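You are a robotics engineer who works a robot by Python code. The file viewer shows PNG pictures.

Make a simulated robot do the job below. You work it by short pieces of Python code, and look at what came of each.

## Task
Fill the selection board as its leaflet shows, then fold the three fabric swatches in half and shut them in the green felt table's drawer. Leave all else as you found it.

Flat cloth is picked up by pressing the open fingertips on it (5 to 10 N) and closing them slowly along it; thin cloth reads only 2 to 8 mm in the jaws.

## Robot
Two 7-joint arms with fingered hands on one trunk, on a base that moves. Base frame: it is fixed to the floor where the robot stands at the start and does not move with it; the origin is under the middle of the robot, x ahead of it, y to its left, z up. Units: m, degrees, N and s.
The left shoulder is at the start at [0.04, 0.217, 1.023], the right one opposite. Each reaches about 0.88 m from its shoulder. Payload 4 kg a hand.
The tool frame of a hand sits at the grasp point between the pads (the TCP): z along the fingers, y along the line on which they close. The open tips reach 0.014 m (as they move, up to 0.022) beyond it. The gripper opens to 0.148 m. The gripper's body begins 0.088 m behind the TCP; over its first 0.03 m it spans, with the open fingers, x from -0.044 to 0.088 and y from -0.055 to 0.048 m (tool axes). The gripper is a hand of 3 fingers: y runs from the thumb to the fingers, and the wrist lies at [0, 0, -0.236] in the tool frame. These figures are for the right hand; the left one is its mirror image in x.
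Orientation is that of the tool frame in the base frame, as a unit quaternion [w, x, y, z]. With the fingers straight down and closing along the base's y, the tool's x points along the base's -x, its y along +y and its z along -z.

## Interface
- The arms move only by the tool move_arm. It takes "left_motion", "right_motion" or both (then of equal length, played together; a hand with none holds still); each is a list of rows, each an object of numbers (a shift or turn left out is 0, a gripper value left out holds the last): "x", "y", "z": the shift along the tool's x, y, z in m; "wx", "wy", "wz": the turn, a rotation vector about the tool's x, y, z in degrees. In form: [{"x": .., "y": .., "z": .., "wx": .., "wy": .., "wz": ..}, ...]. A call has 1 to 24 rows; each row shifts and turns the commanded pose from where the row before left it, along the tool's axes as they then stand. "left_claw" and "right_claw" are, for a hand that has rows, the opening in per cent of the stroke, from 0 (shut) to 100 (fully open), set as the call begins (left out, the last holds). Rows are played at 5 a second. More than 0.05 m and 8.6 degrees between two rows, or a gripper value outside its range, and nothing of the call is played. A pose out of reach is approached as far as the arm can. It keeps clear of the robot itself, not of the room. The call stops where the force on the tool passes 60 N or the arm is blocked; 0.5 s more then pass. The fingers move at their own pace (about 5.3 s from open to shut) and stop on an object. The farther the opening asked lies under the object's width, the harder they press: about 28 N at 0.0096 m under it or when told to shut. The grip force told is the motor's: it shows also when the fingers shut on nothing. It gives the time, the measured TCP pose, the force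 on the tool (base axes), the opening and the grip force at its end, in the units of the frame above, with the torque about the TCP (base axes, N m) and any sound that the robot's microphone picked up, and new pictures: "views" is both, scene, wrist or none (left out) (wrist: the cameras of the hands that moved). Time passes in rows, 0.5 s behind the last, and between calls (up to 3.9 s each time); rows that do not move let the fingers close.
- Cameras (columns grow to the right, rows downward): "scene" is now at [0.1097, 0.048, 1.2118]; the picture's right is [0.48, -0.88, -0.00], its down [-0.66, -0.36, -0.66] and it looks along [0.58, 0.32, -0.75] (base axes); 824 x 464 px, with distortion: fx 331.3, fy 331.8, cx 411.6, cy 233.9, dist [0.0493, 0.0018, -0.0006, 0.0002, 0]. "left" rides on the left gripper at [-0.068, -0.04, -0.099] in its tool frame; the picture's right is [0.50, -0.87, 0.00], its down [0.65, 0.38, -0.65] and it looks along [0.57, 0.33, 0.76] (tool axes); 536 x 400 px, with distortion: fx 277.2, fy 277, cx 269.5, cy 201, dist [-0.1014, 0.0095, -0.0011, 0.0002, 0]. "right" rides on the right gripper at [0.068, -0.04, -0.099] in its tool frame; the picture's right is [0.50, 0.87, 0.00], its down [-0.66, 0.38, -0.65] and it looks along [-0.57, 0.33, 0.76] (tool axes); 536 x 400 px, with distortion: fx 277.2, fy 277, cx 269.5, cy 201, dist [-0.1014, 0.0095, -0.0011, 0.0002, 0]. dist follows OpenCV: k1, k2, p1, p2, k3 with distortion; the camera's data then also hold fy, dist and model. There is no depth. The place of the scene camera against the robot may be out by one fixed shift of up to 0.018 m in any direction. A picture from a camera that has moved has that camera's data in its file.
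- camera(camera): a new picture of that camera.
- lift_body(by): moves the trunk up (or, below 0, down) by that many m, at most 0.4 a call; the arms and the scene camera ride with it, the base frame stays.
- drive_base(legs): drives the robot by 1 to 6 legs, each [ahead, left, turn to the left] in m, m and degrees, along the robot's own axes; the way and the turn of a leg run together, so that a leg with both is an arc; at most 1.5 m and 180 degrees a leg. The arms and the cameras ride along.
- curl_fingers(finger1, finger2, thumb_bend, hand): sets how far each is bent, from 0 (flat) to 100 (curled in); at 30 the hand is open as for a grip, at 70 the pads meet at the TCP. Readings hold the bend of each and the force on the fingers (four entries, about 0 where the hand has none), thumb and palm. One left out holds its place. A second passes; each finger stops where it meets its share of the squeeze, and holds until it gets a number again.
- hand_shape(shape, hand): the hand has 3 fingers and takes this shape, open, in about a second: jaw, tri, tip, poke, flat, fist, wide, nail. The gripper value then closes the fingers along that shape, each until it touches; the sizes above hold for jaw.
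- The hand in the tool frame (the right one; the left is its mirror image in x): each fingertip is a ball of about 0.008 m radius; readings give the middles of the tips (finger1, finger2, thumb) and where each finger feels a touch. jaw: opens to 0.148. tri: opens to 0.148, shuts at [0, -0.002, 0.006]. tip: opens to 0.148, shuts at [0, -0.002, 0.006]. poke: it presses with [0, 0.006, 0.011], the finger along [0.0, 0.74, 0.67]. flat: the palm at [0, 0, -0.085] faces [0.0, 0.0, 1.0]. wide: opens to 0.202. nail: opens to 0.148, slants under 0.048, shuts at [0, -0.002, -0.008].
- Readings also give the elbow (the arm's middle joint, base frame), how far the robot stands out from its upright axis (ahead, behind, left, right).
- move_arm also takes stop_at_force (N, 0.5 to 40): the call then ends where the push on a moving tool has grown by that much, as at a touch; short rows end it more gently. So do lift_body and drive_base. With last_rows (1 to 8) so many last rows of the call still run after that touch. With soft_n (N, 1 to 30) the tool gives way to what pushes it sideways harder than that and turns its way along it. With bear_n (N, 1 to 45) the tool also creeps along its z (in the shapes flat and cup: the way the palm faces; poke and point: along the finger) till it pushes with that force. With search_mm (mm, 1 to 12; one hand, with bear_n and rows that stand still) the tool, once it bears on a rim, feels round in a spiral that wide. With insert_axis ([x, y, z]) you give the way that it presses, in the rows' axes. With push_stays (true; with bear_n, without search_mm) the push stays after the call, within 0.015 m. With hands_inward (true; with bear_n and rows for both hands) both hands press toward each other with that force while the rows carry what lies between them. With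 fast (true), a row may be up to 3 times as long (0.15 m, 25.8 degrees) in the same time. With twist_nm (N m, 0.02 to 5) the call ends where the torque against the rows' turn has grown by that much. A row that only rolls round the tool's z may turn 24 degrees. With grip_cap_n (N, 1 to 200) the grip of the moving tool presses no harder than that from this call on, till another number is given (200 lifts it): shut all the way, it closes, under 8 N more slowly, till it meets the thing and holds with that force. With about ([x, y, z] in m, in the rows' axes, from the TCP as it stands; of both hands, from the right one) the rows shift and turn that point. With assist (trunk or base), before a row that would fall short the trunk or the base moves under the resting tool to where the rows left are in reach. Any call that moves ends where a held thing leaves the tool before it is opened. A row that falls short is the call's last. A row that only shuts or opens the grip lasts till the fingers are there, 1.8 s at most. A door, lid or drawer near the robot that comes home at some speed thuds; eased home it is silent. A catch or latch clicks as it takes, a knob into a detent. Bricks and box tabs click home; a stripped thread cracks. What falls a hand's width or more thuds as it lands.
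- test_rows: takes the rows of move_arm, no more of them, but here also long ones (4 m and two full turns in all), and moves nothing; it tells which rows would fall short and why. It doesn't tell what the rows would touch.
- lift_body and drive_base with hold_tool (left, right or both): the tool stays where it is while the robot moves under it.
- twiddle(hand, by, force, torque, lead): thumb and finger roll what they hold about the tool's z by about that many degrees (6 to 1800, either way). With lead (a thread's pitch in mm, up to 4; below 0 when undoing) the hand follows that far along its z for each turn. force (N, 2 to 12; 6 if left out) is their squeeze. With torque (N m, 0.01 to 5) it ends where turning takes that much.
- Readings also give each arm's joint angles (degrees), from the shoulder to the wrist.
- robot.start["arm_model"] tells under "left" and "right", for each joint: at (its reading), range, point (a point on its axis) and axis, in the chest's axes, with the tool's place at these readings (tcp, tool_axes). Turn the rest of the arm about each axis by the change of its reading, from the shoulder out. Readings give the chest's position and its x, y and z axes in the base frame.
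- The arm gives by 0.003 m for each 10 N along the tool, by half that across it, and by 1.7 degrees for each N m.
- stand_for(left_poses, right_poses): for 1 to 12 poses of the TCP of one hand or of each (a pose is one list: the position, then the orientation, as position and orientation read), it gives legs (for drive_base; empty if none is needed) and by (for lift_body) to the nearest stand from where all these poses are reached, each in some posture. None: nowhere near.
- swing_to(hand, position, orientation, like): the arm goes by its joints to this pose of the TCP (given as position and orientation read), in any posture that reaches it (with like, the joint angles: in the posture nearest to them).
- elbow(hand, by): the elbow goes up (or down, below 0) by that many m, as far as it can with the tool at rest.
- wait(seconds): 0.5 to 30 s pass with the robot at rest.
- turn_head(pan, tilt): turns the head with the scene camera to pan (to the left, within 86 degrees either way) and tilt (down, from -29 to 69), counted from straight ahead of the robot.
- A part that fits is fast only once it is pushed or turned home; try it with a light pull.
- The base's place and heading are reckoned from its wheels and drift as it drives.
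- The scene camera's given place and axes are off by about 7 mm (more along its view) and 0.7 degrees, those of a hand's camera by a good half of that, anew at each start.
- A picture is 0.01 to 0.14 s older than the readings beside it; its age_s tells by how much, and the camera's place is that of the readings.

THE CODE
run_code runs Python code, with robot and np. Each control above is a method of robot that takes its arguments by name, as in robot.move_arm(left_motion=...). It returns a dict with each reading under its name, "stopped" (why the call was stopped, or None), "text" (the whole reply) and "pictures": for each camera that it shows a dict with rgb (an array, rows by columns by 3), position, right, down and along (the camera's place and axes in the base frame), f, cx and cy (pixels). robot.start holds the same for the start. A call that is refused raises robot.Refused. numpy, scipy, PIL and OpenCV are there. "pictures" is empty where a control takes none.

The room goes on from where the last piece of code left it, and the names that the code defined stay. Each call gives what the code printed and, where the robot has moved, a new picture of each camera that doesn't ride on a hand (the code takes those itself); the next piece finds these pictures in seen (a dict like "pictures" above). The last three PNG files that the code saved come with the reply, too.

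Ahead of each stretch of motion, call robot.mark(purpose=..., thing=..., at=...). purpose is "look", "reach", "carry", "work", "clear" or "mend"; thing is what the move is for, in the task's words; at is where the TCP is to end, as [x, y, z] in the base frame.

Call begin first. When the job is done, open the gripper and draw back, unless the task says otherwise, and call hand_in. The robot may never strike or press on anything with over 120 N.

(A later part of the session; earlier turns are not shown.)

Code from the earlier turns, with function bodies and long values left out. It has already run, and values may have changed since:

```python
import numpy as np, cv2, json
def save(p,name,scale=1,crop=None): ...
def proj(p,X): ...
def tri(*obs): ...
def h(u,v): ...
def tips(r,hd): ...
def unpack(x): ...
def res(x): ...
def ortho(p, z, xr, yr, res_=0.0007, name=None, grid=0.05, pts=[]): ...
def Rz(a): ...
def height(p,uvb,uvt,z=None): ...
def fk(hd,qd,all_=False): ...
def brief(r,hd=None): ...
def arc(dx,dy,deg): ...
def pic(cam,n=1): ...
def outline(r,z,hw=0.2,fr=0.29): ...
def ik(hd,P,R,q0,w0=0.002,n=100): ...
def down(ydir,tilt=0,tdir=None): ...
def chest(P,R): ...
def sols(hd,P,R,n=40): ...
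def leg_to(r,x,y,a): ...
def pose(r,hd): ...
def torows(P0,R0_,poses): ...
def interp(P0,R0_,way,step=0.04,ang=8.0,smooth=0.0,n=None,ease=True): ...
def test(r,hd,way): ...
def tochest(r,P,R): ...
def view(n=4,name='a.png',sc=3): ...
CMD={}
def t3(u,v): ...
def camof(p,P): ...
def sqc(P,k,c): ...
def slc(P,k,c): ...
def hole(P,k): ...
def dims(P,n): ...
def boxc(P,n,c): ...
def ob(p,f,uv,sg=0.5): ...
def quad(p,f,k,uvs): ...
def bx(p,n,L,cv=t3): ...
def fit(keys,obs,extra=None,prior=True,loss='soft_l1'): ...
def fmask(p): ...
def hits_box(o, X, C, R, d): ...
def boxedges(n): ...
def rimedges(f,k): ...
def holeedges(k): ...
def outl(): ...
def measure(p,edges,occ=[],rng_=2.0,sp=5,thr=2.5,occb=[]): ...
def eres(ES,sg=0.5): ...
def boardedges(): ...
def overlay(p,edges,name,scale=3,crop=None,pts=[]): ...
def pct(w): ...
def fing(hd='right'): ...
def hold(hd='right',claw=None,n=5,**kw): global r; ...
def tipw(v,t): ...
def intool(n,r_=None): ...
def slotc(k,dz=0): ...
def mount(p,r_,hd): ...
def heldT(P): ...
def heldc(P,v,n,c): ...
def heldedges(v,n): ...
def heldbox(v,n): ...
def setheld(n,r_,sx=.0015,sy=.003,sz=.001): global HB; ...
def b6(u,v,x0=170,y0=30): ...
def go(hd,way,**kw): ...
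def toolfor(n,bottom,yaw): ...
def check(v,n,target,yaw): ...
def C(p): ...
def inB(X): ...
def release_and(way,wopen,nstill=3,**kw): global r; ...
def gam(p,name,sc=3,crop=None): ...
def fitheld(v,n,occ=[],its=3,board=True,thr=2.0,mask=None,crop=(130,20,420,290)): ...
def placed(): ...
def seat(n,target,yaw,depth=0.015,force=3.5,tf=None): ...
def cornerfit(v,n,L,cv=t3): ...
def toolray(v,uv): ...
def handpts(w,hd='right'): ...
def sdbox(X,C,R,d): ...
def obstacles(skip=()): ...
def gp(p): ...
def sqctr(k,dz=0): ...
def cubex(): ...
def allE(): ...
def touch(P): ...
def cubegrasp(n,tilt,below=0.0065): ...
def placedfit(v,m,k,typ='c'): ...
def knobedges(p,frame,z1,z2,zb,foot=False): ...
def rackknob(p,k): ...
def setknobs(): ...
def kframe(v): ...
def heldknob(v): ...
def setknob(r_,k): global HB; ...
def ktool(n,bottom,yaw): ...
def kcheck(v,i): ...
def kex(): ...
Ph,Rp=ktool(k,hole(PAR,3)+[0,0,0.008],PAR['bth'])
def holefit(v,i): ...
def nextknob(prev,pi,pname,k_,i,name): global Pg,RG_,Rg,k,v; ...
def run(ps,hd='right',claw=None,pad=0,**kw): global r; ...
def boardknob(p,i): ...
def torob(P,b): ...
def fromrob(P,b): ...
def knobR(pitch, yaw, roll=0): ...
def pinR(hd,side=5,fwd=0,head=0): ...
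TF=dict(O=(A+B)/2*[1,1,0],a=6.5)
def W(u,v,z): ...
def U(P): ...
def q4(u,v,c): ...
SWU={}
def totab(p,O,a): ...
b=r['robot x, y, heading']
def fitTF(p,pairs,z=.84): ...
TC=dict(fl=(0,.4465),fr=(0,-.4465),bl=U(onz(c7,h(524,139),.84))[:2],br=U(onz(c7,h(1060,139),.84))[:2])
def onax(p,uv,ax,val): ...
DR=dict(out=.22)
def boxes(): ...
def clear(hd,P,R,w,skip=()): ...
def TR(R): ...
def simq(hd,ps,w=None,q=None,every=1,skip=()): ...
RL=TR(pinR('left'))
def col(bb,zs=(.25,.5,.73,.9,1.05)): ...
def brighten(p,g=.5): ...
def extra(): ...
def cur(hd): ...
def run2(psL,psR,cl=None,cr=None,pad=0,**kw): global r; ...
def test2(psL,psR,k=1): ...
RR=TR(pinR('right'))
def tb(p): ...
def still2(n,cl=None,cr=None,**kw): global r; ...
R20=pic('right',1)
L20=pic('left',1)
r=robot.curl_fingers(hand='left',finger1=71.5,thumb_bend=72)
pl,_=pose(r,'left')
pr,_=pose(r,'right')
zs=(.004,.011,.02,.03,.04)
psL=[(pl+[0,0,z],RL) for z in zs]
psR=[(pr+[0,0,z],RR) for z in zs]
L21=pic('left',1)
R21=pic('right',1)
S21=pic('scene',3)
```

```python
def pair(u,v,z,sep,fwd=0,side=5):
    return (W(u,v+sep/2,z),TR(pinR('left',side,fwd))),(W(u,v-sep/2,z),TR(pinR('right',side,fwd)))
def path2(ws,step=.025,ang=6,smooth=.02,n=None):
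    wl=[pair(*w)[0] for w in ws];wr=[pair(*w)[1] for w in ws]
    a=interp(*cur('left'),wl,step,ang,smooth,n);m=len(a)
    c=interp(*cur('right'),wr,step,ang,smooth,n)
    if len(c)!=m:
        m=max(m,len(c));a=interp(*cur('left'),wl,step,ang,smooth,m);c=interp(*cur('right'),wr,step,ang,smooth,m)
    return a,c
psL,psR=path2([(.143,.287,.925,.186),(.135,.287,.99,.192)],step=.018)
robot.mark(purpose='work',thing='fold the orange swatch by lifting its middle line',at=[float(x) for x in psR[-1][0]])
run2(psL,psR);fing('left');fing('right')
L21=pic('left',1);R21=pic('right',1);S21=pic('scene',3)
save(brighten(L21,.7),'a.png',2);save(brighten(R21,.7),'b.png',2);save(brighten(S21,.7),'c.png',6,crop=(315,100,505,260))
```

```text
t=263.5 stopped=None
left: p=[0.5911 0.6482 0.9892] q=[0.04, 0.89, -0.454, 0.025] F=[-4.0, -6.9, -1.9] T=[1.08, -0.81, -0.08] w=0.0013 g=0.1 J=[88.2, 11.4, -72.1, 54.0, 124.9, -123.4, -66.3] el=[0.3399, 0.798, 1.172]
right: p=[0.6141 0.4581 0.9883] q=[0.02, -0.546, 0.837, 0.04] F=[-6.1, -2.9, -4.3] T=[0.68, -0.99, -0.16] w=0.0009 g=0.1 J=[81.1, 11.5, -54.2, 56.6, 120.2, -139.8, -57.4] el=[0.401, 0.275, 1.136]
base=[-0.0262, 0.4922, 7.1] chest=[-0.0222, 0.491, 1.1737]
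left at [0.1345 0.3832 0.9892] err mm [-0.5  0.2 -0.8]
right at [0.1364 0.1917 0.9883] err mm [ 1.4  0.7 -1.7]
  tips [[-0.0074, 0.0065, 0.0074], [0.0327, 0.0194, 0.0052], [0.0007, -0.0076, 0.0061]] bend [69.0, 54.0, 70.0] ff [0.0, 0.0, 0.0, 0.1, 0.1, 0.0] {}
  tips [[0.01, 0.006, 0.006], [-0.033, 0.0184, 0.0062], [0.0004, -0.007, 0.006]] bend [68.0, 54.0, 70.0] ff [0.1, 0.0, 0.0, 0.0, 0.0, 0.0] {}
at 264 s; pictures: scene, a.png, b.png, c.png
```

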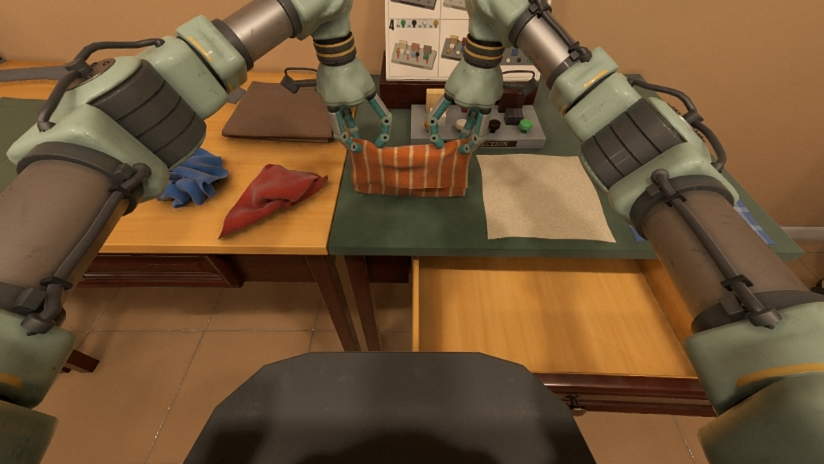

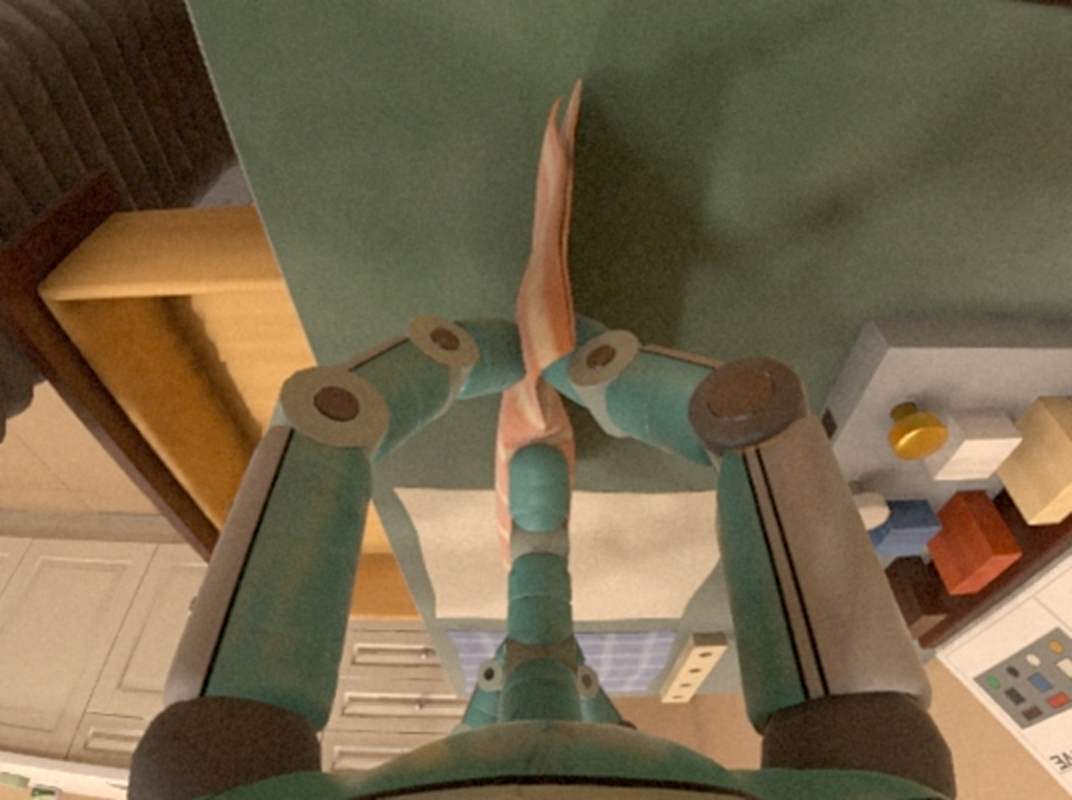

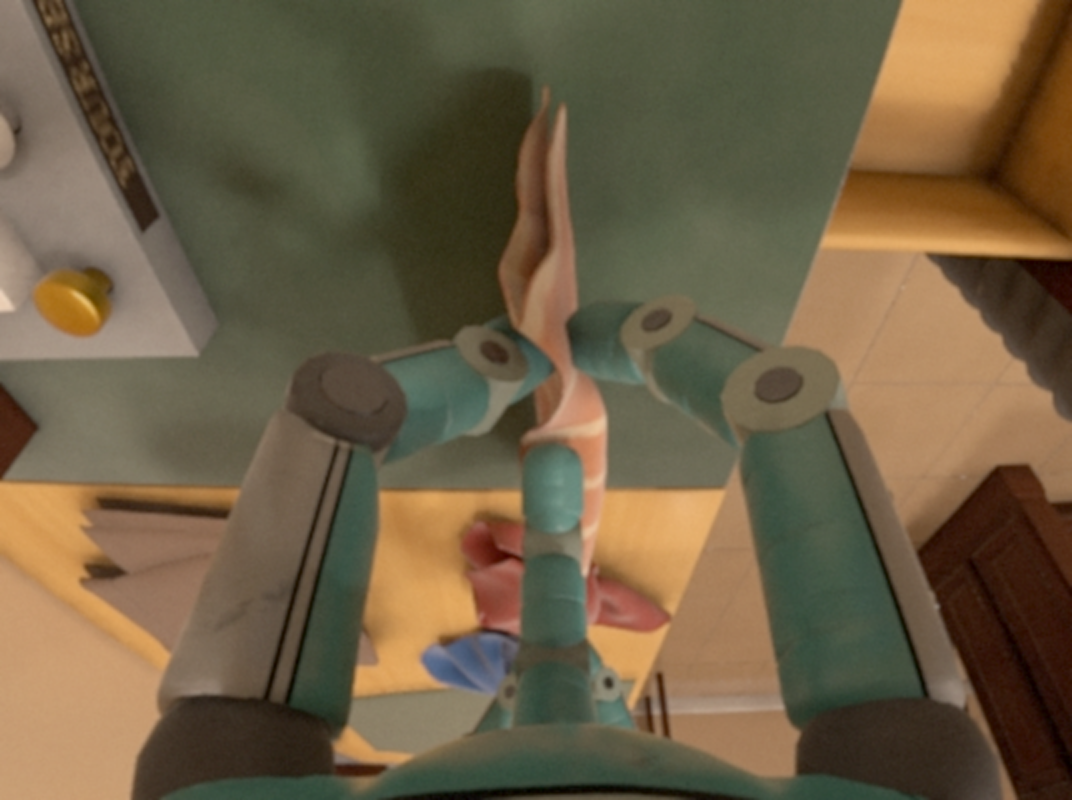

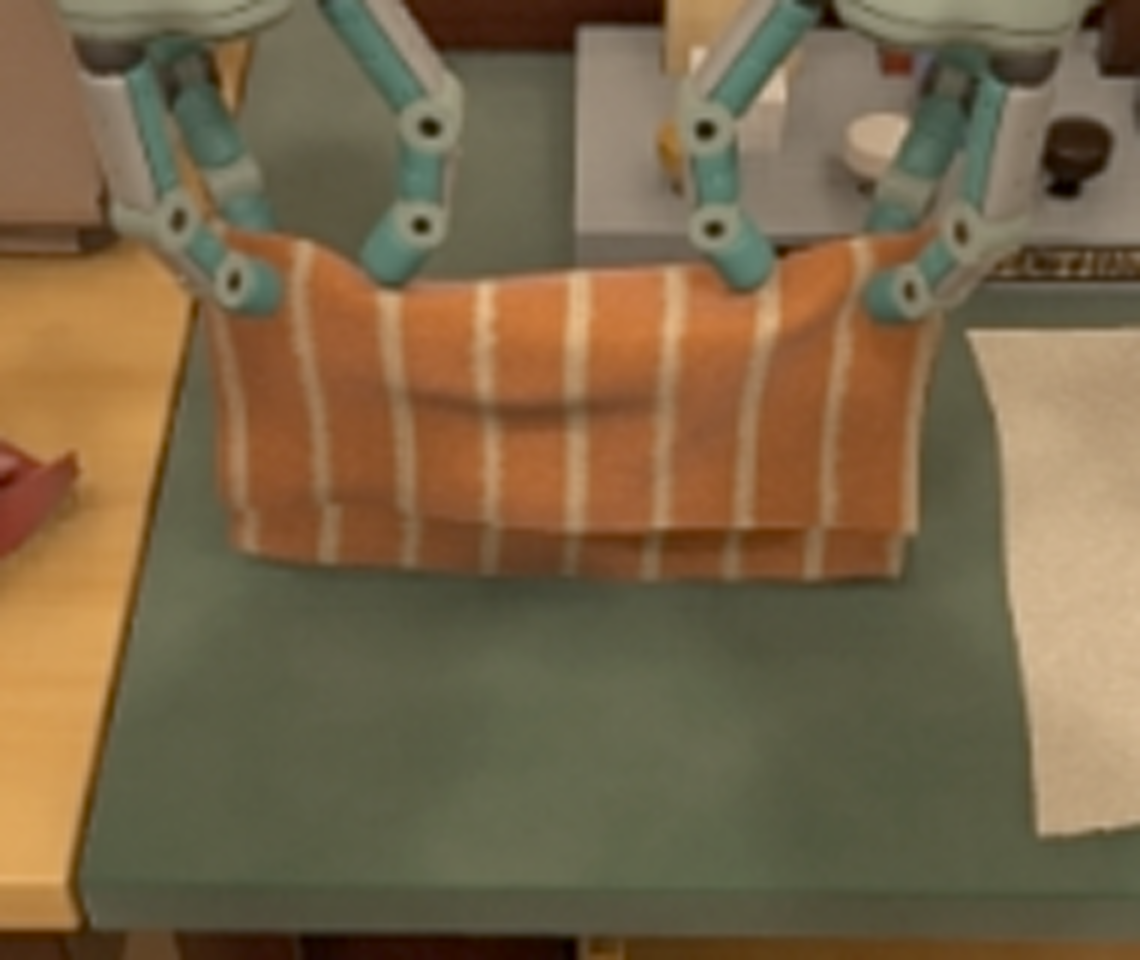

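```python
def qq(u,v,c,s): return ((u+.5)/s-.5+c[0],(v+.5)/s-.5+c[1])
tl,tr_,ts=tb(L21),tb(R21),tb(S21);cc=(315,100)
print('nl',tri((tl,h(557,98)),(ts,qq(220,503,cc,6))),'\nfl',tri((tl,h(581,80)),(ts,qq(232,547,cc,6))),'\nnr',tri((tr_,h(563,103)),(ts,qq(917,533,cc,6))),'\nfr',tri((tr_,h(546,88)),(ts,qq(900,577,cc,6))))
for n,uv,u in (('nl',(220,503),.135),('fl',(232,547),.143),('nr',(917,533),.132),('fr',(900,577),.14),('nm',(575,532),.132),('fm',(572,576),.14),('top',(580,272),.135),('topl',(260,232),.135),('topr',(900,233),.135)): print(n,onax(ts,qq(*uv,cc,6),0,u))
print('tips',U(tips(r,'left')),U(tips(r,'right')));print((proj(ts,U(tips(r,'left')))-cc+.5)*6,(proj(ts,U(tips(r,'right')))-cc+.5)*6)
print('drawer inner',onax(tl,h(48,300),1,.268),onax(tr_,h(1003,178),1,.268) , 'bellows',[onax(tr_,h(1060,400),1,v) for v in (.25,.3,.38)])
print('knob',onax(ts,(576,408),2,.729))
```

```text
nl (array([0.1395, 0.4152, 0.879 ]), [0.0014, 0.0014]) 
fl (array([0.1488, 0.4146, 0.8498]), [0.0001, 0.0001]) 
nr (array([0.1321, 0.1648, 0.8767]), [0.0004, 0.0004]) 
fr (array([0.1378, 0.167 , 0.8497]), [0.0007, 0.0007])
nl [0.135  0.4128 0.884 ]
fl [0.143  0.4132 0.8552]
nr [0.132  0.1644 0.8766]
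fr [0.14   0.1658 0.8471]
nm [0.132  0.2866 0.8752]
fm [0.14   0.2877 0.8457]
top [0.135  0.2856 0.9832]
topl [0.135  0.3851 0.9962]
topr [0.135  0.1865 0.9986]
tips [[0.1252 0.3857 0.9816]
 [0.1338 0.3449 0.9876]
 [0.1415 0.3857 0.9828]] [[0.1262 0.1866 0.9818]
 [0.137  0.2299 0.9855]
 [0.1422 0.1884 0.982 ]]
[[260.8155 291.3522]
 [391.7648 260.3463]
 [265.8063 256.5209]] [[895.3976 296.6299]
 [756.7641 264.4183]
 [885.5088 265.0495]]
drawer inner [-0.2271  0.268   0.7731] [-0.2233  0.268   0.6794] bellows [array([-0.0701,  0.25  ,  0.9404]), array([-0.1411,  0.3   ,  0.8922]), array([-0.2546,  0.38  ,  0.8151])]
knob [-0.255  -0.0023  0.729 ]
at 264 s; pictures: none, as the robot has not moved
```

```python
DR['out']=.258
v0=.287
ws=[(.10,v0,1.0,.192),(-.02,v0,.998,.192),(-.11,v0,.96,.192),(-.165,v0,.90,.192),(-.175,v0,.82,.192),(-.175,v0,.795,.192),(-.085,v0,.705,.192,8),(-.05,v0,.705,.192,22)]
psL,psR=path2(ws,step=.03)
print(len(psL));simq('left',psL,every=2);simq('right',psR,every=2);test2(psL,psR,2)
for w in [(-.175,0,.82,.192),(-.175,0,.795,.192),(-.13,0,.75,.192,3),(-.085,0,.705,.192,8),(-.075,0,.70,.192,8),(-.05,0,.705,.192,22),(-.04,0,.705,.192,25)]:
    a,c=pair(*w);print(w,clear('left',*a,.005,('floor',)),clear('right',*c,.02,('floor',)))
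```

```text
23
0 [0.121 0.383 0.994] [  88.   13.  -73.   58.  126. -124.  -63.] 0.0 
2 [0.064 0.383 0.999] [  89.   21.  -77.   79.  131. -122.  -50.] 0.0 
4 [0.007 0.383 0.998] [  90.   26.  -79.   95.  133. -119.  -41.] 0.0 
6 [-0.048  0.383  0.986] [  89.   30.  -80.  109.  132. -115.  -32.] 0.0 
8 [-0.101  0.383  0.963] [  87.   32.  -82.  122.  128. -112.  -24.] 0.0 
10 [-0.143  0.383  0.925] [  82.   32.  -84.  130.  121. -110.  -17.] 0.0 
12 [-0.168  0.383  0.875] [  75.   32.  -87.  134.  112. -110.  -14.] 0.0 
14 [-0.174  0.383  0.818] [  66.   32.  -89.  132.  101. -109.  -17.] 0.0 
16 [-0.149  0.383  0.769] [  59.   32.  -88.  124.   91. -106.  -26.] 0.0 
18 [-0.109  0.383  0.729] [  54.   31.  -86.  115.   82. -101.  -37.] 0.0 
20 [-0.071  0.383  0.705] [ 51.  30. -85. 110.  69. -95. -42.] 0.0 
22 [-0.05   0.383  0.705] [ 48.  30. -85. 111.  58. -93. -41.] 0.0 
0 [0.121 0.191 0.994] [  81.   13.  -56.   61.  124. -140.  -54.] 0.0 
2 [0.064 0.191 0.999] [  82.   21.  -63.   81.  133. -138.  -41.] 0.0 
4 [0.007 0.191 0.998] [  82.   27.  -66.   97.  137. -135.  -31.] 0.0 
6 [-0.048  0.191  0.986] [  81.   31.  -68.  111.  137. -131.  -23.] 0.0 
8 [-0.101  0.191  0.963] [  78.   33.  -70.  123.  134. -127.  -16.] 0.0 
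10 [-0.143  0.191  0.925] [  73.   34.  -72.  132.  128. -126.  -10.] 0.0 
12 [-0.168  0.191  0.875] [  64.   34.  -74.  136.  119. -126.   -9.] 0.0 
14 [-0.174  0.191  0.818] [  53.   34.  -74.  133.  108. -126.  -14.] 0.0 
16 [-0.149  0.191  0.769] [  45.   33.  -70.  126.   96. -123.  -26.] 0.0 
18 [-0.109  0.191  0.729] [  39.   31.  -67.  116.   83. -116.  -40.] 0.0 
20 [-0.071  0.191  0.705] [  36.   30.  -66.  111.   69. -107.  -49.] 0.0 
22 [-0.05   0.191  0.705] [  34.   30.  -66.  112.   57. -102.  -51.] 0.0 
every row is in reach

(-0.175, 0, 0.82, 0.192) ('front', np.float64(0.03)) ('front', np.float64(0.024))
(-0.175, 0, 0.795, 0.192) ('front', np.float64(0.016)) ('front', np.float64(0.012))
(-0.13, 0, 0.75, 0.192, 3) ('frontin', np.float64(0.033)) ('frontin', np.float64(0.03))
(-0.085, 0, 0.705, 0.192, 8) ('top', np.float64(0.049)) ('top', np.float64(0.049))
(-0.075, 0, 0.7, 0.192, 8) ('top', np.float64(0.039)) ('top', np.float64(0.039))
(-0.05, 0, 0.705, 0.192, 22) ('top', np.float64(0.038)) ('top', np.float64(0.037))
(-0.04, 0, 0.705, 0.192, 25) ('top', np.float64(0.033)) ('top', np.float64(0.032))
at 268 s; pictures: scene
```

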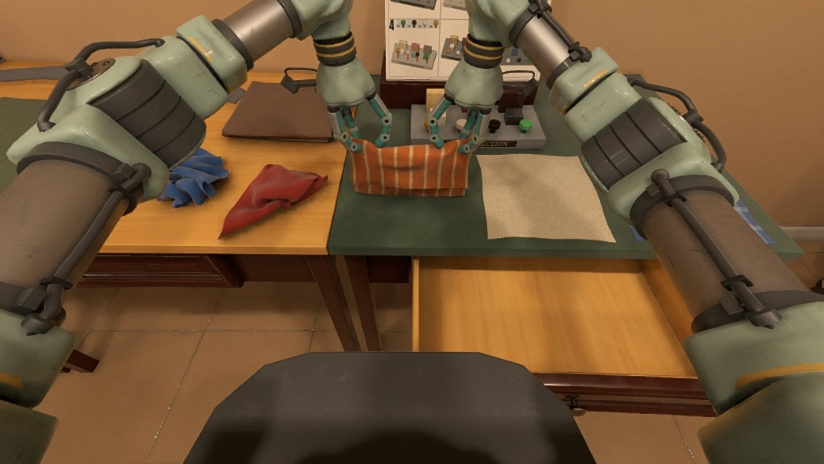

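```python
psL,psR=path2([(.10,v0,1.0,.194),(-.02,v0,.998,.194),(-.12,v0,.965,.194)],step=.03)
robot.mark(purpose='carry',thing='the folded orange swatch',at=[float(x) for x in W(-.13,-.1,.965)])
run2(psL,psR)
def drive(u,v):
    global r,b
    b0=r['robot x, y, heading'];keep={k:(torob(c[0],b0),Rz(b0[2]).T@c[1]) for k,c in CMD.items() if c}
    P=W(u,v,0);leg=leg_to(r,P[0],P[1],TF['a']);print('leg',np.round(leg,4))
    r=robot.drive_base(legs=[leg]);b=r['robot x, y, heading'];brief(r);extra();CMD.clear()
    print('base in table (odometry)',U([b[0],b[1],0]).round(4),round(b[2]-TF['a'],2))
    return keep
if not r['stopped']:
    keep=drive(-.506,0.004)
L22=pic('left',1);R22=pic('right',1);S22=pic('scene',3)
save(brighten(L22,.7),'a.png',2);save(brighten(R22,.7),'b.png',2);save(S22,'c.png',2)
```

```text
t=271.8 stopped=None
left: p=[0.3367 0.6214 0.964 ] q=[0.04, 0.89, -0.454, 0.025] F=[-2.9, -6.3, -1.1] T=[0.95, -0.6, -0.1] w=0.0013 g=0.1 J=[88.4, 32.1, -82.7, 126.3, 128.1, -110.5, -21.0] el=[0.287, 0.917, 1.17]
right: p=[0.3607 0.4291 0.9624] q=[0.02, -0.546, 0.837, 0.04] F=[-5.7, -2.5, -3.1] T=[0.65, -0.92, -0.14] w=0.0011 g=0.0 J=[77.9, 33.6, -69.6, 127.7, 135.1, -127.4, -11.8] el=[0.371, 0.141, 1.119]
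base=[-0.0262, 0.4922, 7.1] chest=[-0.0239, 0.4908, 1.1747]
left at [-0.1213  0.3847  0.964 ] err mm [-1.3  0.7 -1. ]
right at [-0.1187  0.1909  0.9624] err mm [ 1.3  0.9 -2.6]
leg [-0.0117 -0.2924 -0.7473]
t=274.5 stopped=None
left: p=[0.3616 0.3222 0.9642] q=[0.039, 0.884, -0.465, 0.024] F=[-3.2, -5.6, -1.7] T=[0.8, -0.65, -0.07] w=0.0013 g=0.0 J=[88.4, 32.1, -82.7, 126.3, 128.2, -110.5, -21.0] el=[0.319, 0.62, 1.171]
right: p=[0.3807 0.1294 0.9628] q=[0.021, -0.535, 0.843, 0.04] F=[-5.7, -2.1, -3.5] T=[0.57, -0.94, -0.16] w=0.0011 g=0.1 J=[78.0, 33.6, -69.6, 127.7, 135.1, -127.3, -11.8] el=[0.384, -0.158, 1.119]
base=[-0.0076, 0.2, 5.3] chest=[-0.0021, 0.2004, 1.1747]
base in table (odometry) [-0.5101  0.004   0.    ] -1.05
at 275 s; pictures: scene, a.png, b.png, c.png
```

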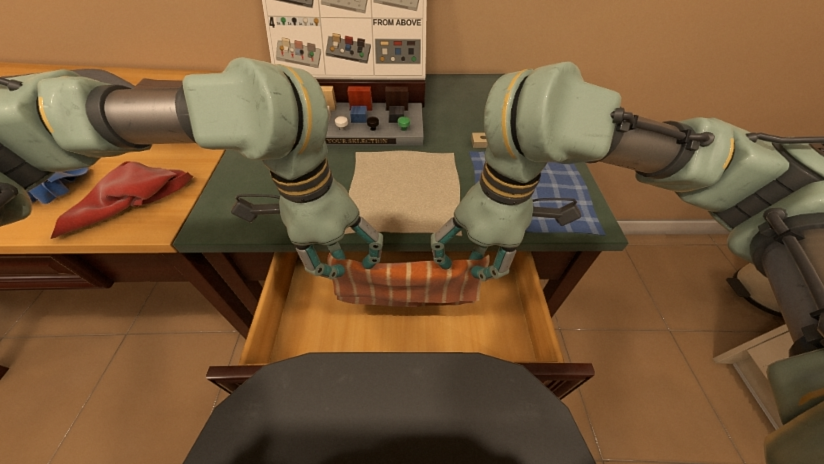

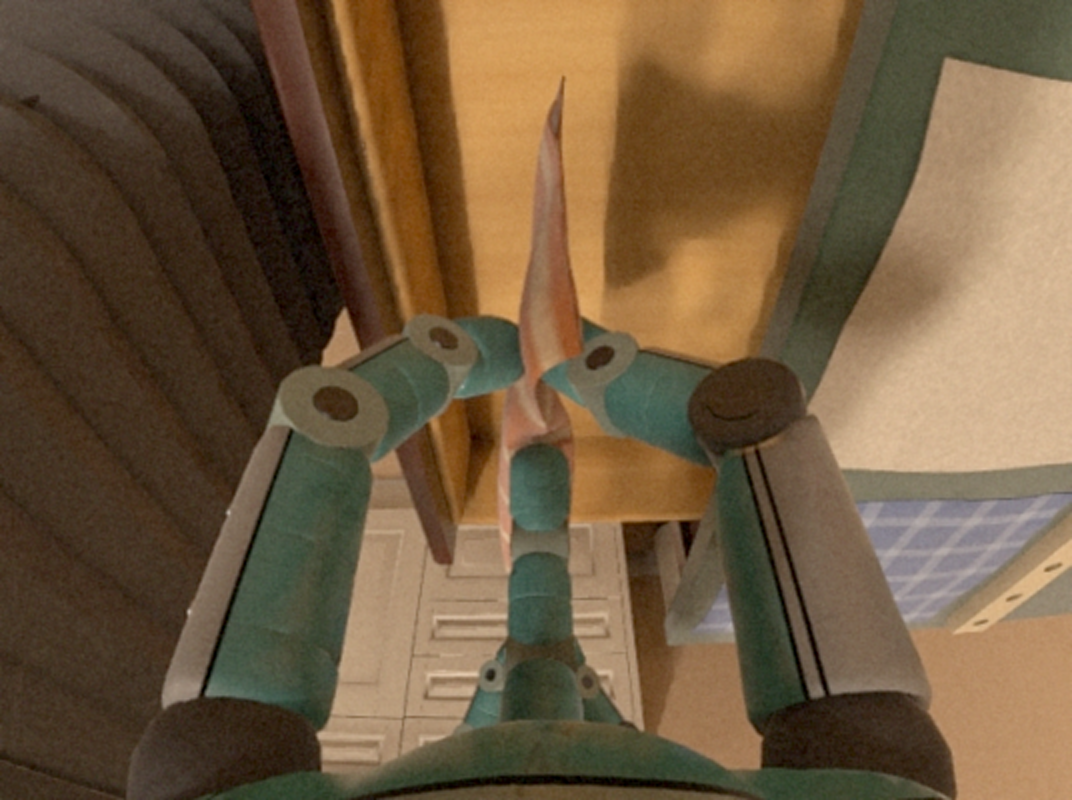

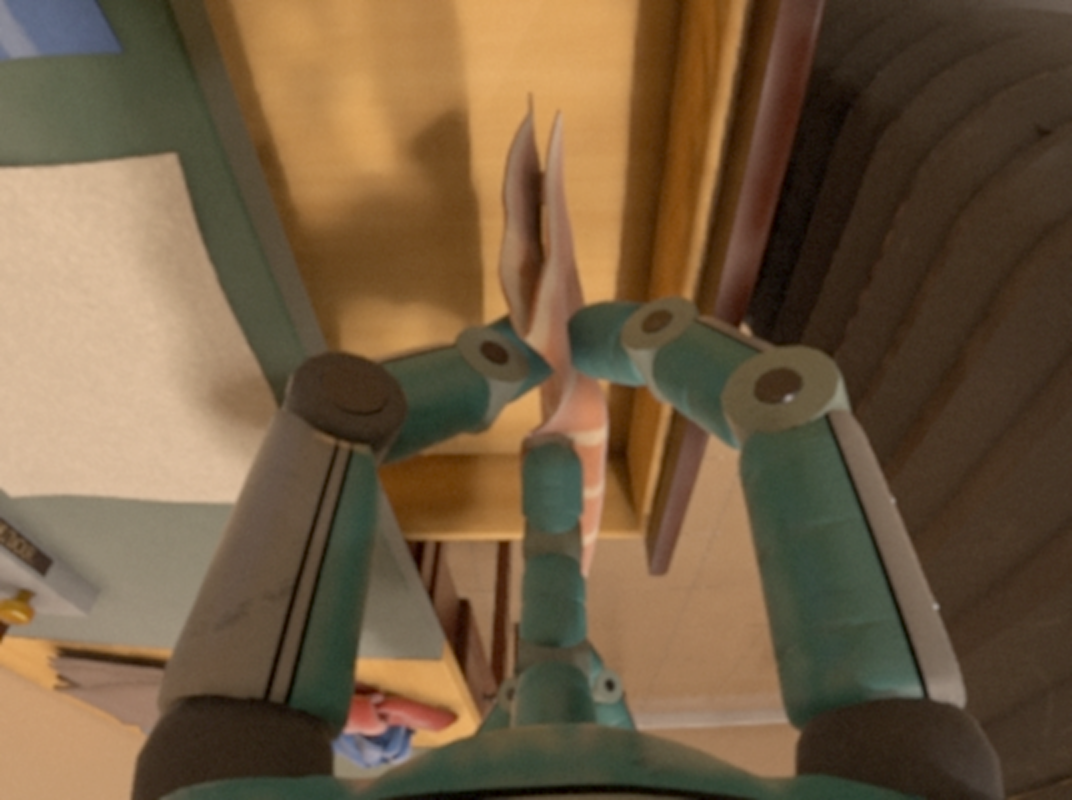

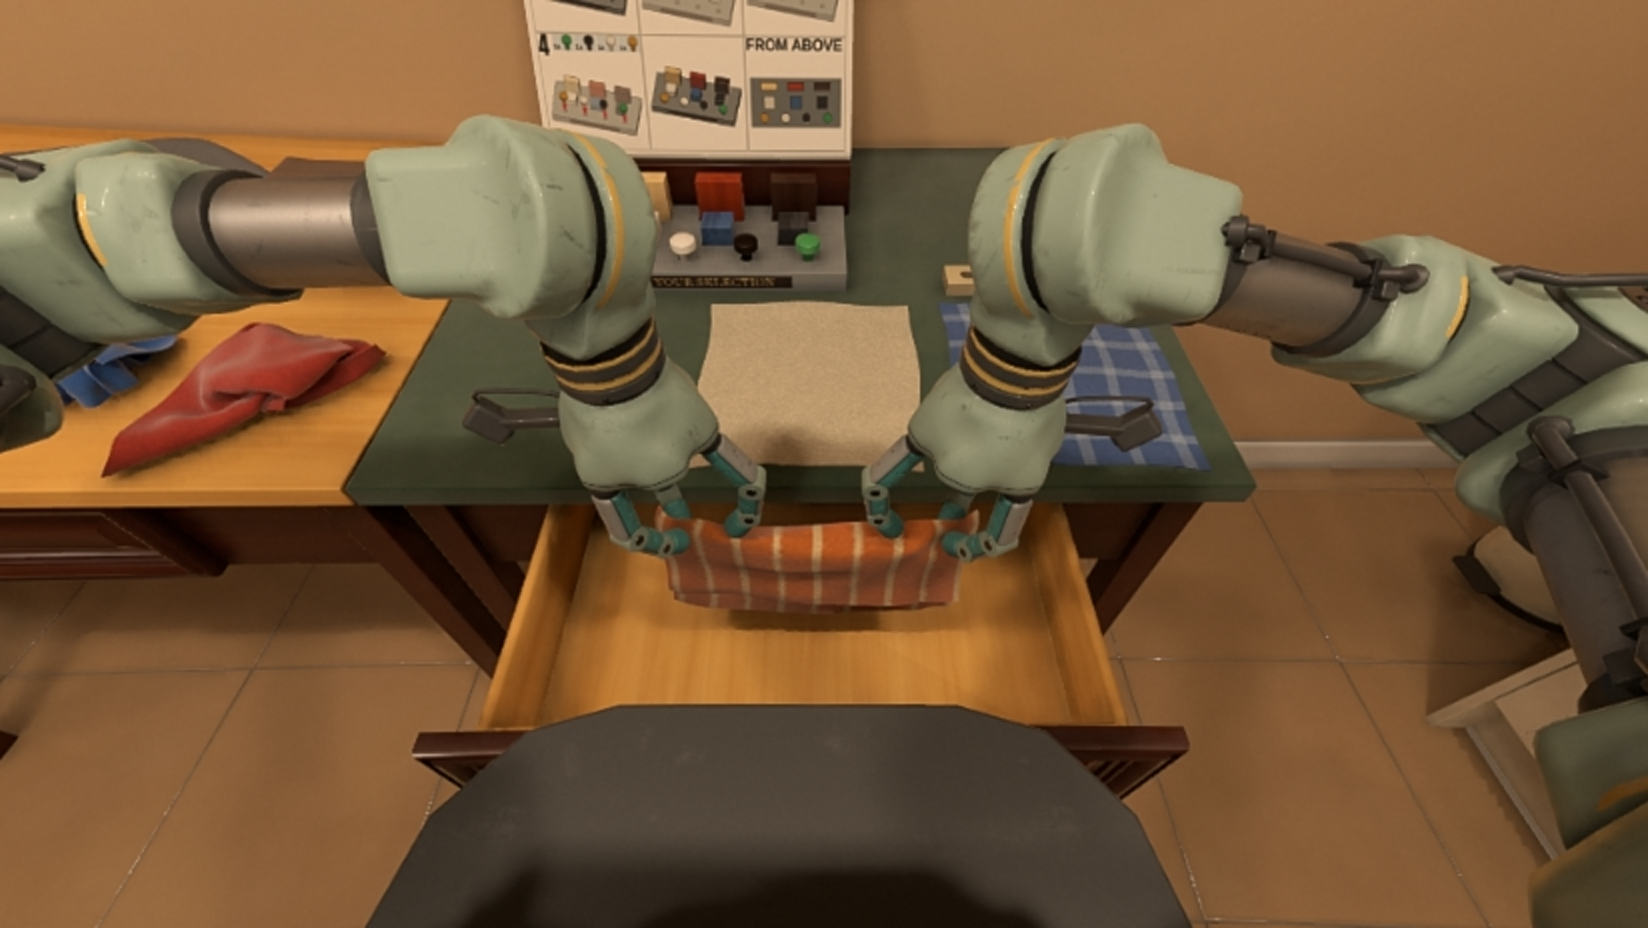

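```python
fitTF(S22,[(h(346,489),TC['fl']),(h(1255,483),TC['fr']),(h(711,305),SWU['cream'][1]),(h(908,306),SWU['cream'][2]),(h(1211,468),SWU['blue'][3]),(h(940,303),SWU['blue'][1])])
tl,tr_,ts=tb(L22),tb(R22),tb(S22);print(tl['position'],tr_['position'])
print('front top inner',onax(ts,h(420,733),2,.809),onax(ts,h(1183,728),2,.809))
print('R: floor corner',onax(tr_,h(625,456),1,.268),'inner top',onax(tr_,h(638,530),1,.268),'front top',onax(tr_,h(648,574),1,.307),onax(tr_,h(668,574),1,.307),'wall foot',onax(tr_,h(655,200),2,.681),onax(tr_,h(688,0),2,.681),'table edge',onax(tr_,h(178,10),2,.84),onax(tr_,h(432,658),2,.84))
print('L: floor corner',onax(tl,h(472,437),1,-.268),'inner top',onax(tl,h(463,515),1,-.268),'wall foot',onax(tl,h(418,150),2,.681),'table edge',onax(tl,h(888,10),2,.84),onax(tl,h(668,643),2,.84))
print('cream',onax(tl,h(944,58),2,.842),onax(tr_,h(178,153),2,.842))
print('bellows R',[onax(tr_,h(755,335),1,v) for v in (-.08,0,.08)],'L',[onax(tl,h(343,308),1,v) for v in (.08,0,-.08)])
print(U(r['left_position']),U(r['right_position']))
```

```text
TF [0.5005 0.2499 6.3635] res mm [[-1.2, -0.9], [-1.2, -0.7], [1.4, 0.9], [2.6, 0.4], [-0.8, 0.2], [-0.7, 0.2]]
base in table [-0.5105  0.0067  0.    ] -1.06
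[-0.1286  0.1812  1.0569] [-0.1314 -0.1945  1.0564]
front top inner [-0.2222  0.3096  0.809 ] [-0.2261 -0.3061  0.809 ]
R: floor corner [-0.2046  0.268   0.691 ] inner top [-0.2081  0.268   0.7808] front top [-0.2188  0.307   0.8071] [-0.2382  0.307   0.8077] wall foot [-0.2065 -0.012   0.681 ] [-0.2137 -0.1373  0.681 ] table edge [-0.0047 -0.1693  0.84  ] [0.0139 0.4447 0.84  ]
L: floor corner [-0.2169 -0.268   0.671 ] inner top [-0.2175 -0.268   0.7689] wall foot [-0.2155  0.0407  0.681 ] table edge [-0.0096  0.147   0.84  ] [-0.0121 -0.4189  0.84  ]
cream [0.0163 0.1329 0.842 ] [ 0.0164 -0.1202  0.842 ]
bellows R [array([-0.197 , -0.08  ,  0.9174]), array([-0.2428,  0.    ,  0.8202]), array([-0.2887,  0.08  ,  0.7231])] L [array([-0.1945,  0.08  ,  0.9152]), array([-0.2465,  0.    ,  0.803 ]), array([-0.2986, -0.08  ,  0.6909])]
[-0.13    0.0872  0.9642] [-0.1324 -0.1065  0.9628]
at 275 s; pictures: none, as the robot has not moved
```

```python
psL,psR=path2([(-.168,0,.91,.194),(-.174,0,.83,.194)],step=.022)
a,c=pair(-.170,0,.820,.194);psL.append(a);psR.append(c)
a,c=pair(-.164,0,.812,.194);psL.append(a);psR.append(c)
test2(psL,psR)
robot.mark(purpose='carry',thing='the folded orange swatch',at=[float(x) for x in W(-.075,-.097,.703)])
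run2(psL,psR)
def look(n=1,g=.7):
    global Lp,Rp,Sp
    Lp=pic('left',n);Rp=pic('right',n);Sp=pic('scene',2)
    save(brighten(Lp,g),'a.png',2);save(brighten(Rp,g),'b.png',2)
look();save(brighten(Sp,.7),'c.png',5,crop=(290,220,530,370))
```

```text
every row is in reach

t=277.9 stopped=None
left: p=[0.3271 0.3286 0.8114] q=[0.039, 0.892, -0.45, 0.024] F=[-3.6, -6.1, -0.8] T=[0.97, -0.72, -0.09] w=0.0013 g=0.1 J=[65.4, 33.9, -87.8, 128.6, 100.4, -107.0, -21.5] el=[0.284, 0.627, 1.043]
right: p=[0.3483 0.1364 0.8114] q=[0.019, -0.546, 0.836, 0.04] F=[-5.3, -2.4, -3.5] T=[0.57, -0.87, -0.14] w=0.0011 g=0.1 J=[51.8, 32.3, -70.7, 128.3, 107.7, -126.6, -19.5] el=[0.329, -0.156, 0.983]
base=[-0.0076, 0.2001, 5.3] chest=[-0.0026, 0.2017, 1.1746]
left at [-0.1636  0.0974  0.8114] err mm [ 0.4  0.4 -0.6]
right at [-0.1638 -0.096   0.8114] err mm [ 0.2  1.  -0.6]
at 279 s; pictures: scene, a.png, b.png, c.png
```

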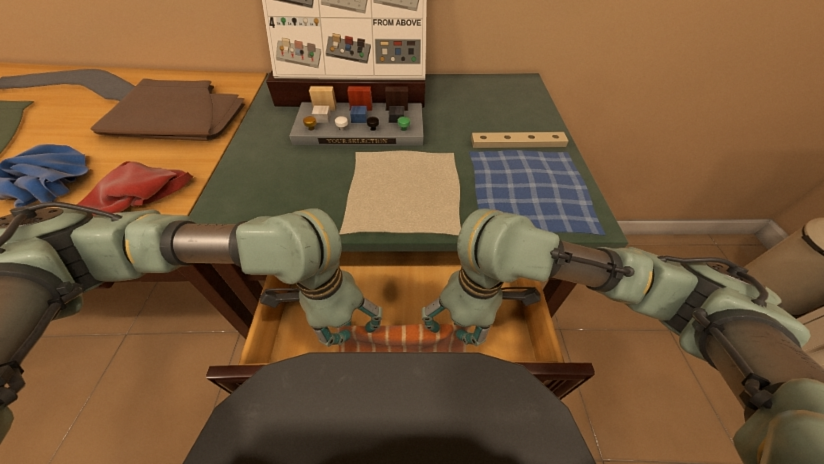

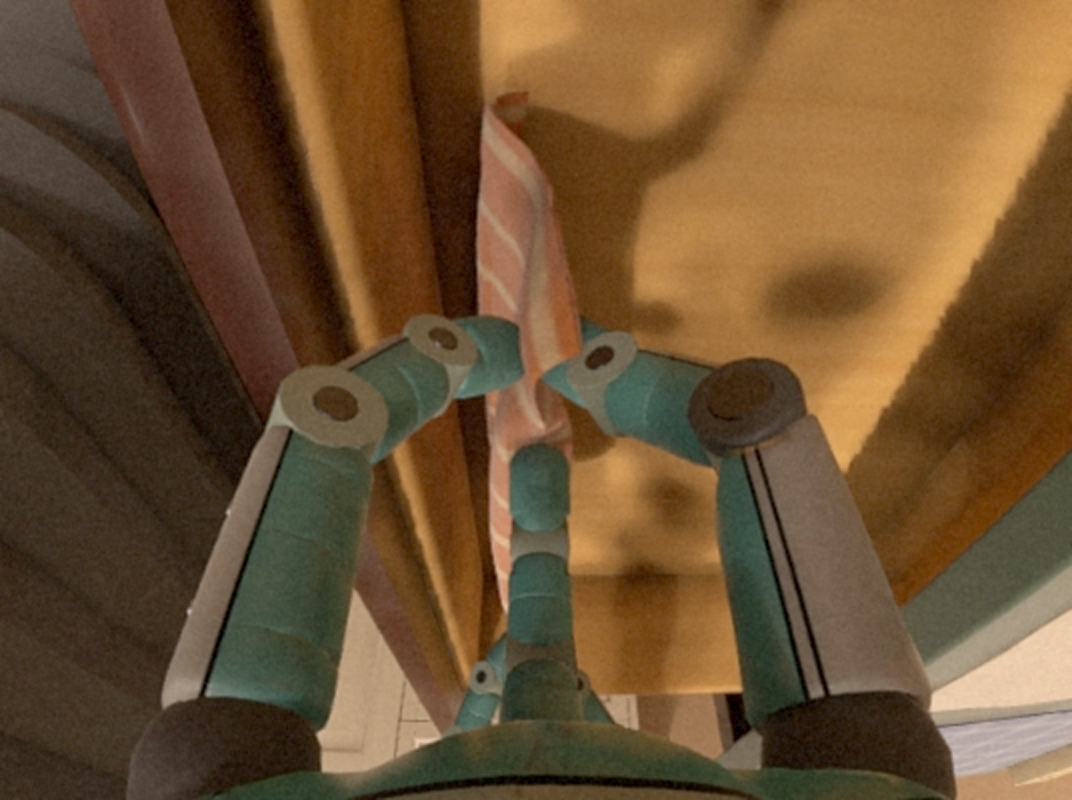

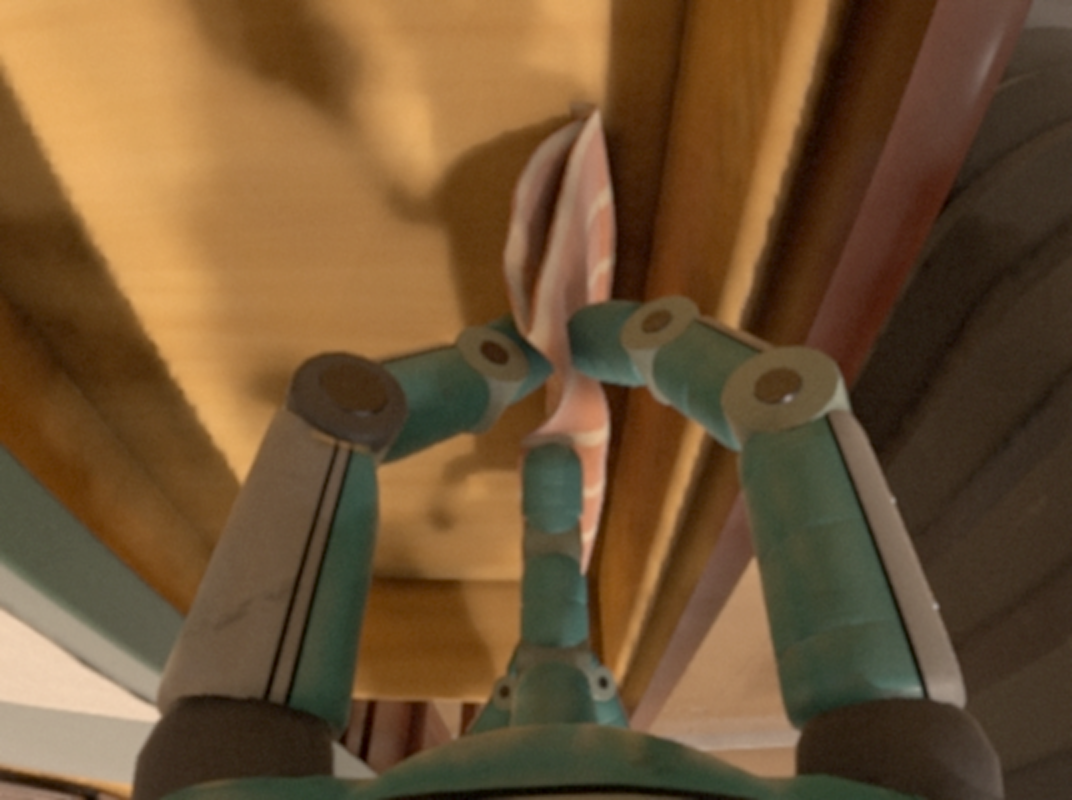

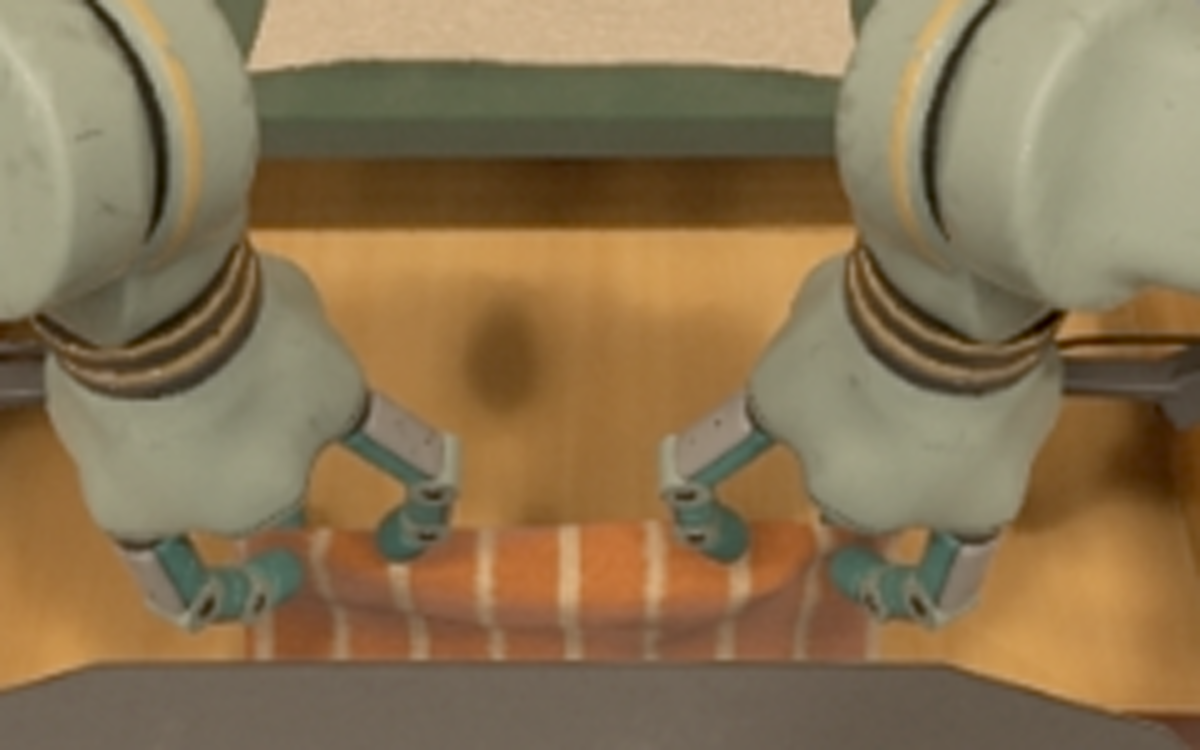

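```python
tl,tr_=tb(Lp),tb(Rp)
print(onax(tl,h(527,94),2,.682),onax(tl,h(487,106),2,.70),onax(tr_,h(573,105),2,.682),onax(tr_,h(597,110),2,.70))
psL,psR=path2([(-.112,0,.812,.194)],step=.014)
run2(psL,psR);look()
```

```text
[-0.1703  0.1266  0.682 ] [-0.1839  0.1279  0.7   ] [-0.1722 -0.117   0.682 ] [-0.1798 -0.1208  0.7   ]
t=284.2 stopped=None
left: p=[0.3792 0.334  0.812 ] q=[0.04, 0.892, -0.45, 0.024] F=[-4.0, -5.8, -1.5] T=[0.88, -0.79, -0.07] w=0.0013 g=0.1 J=[66.5, 33.0, -84.9, 118.4, 102.7, -105.3, -31.9] el=[0.29, 0.622, 1.049]
right: p=[0.4    0.1416 0.8121] q=[0.019, -0.547, 0.836, 0.04] F=[-6.5, -2.0, -4.1] T=[0.56, -1.08, -0.16] w=0.0009 g=0.0 J=[52.6, 30.3, -66.3, 118.1, 108.4, -126.7, -28.7] el=[0.337, -0.144, 0.985]
base=[-0.0076, 0.2001, 5.3] chest=[-0.0023, 0.2017, 1.1741]
left at [-0.1112  0.097   0.812 ] err mm [ 0.8 -0.   0. ]
right at [-0.1119 -0.0965  0.8121] err mm [0.1 0.5 0.1]
at 285 s; pictures: scene, a.png, b.png
```

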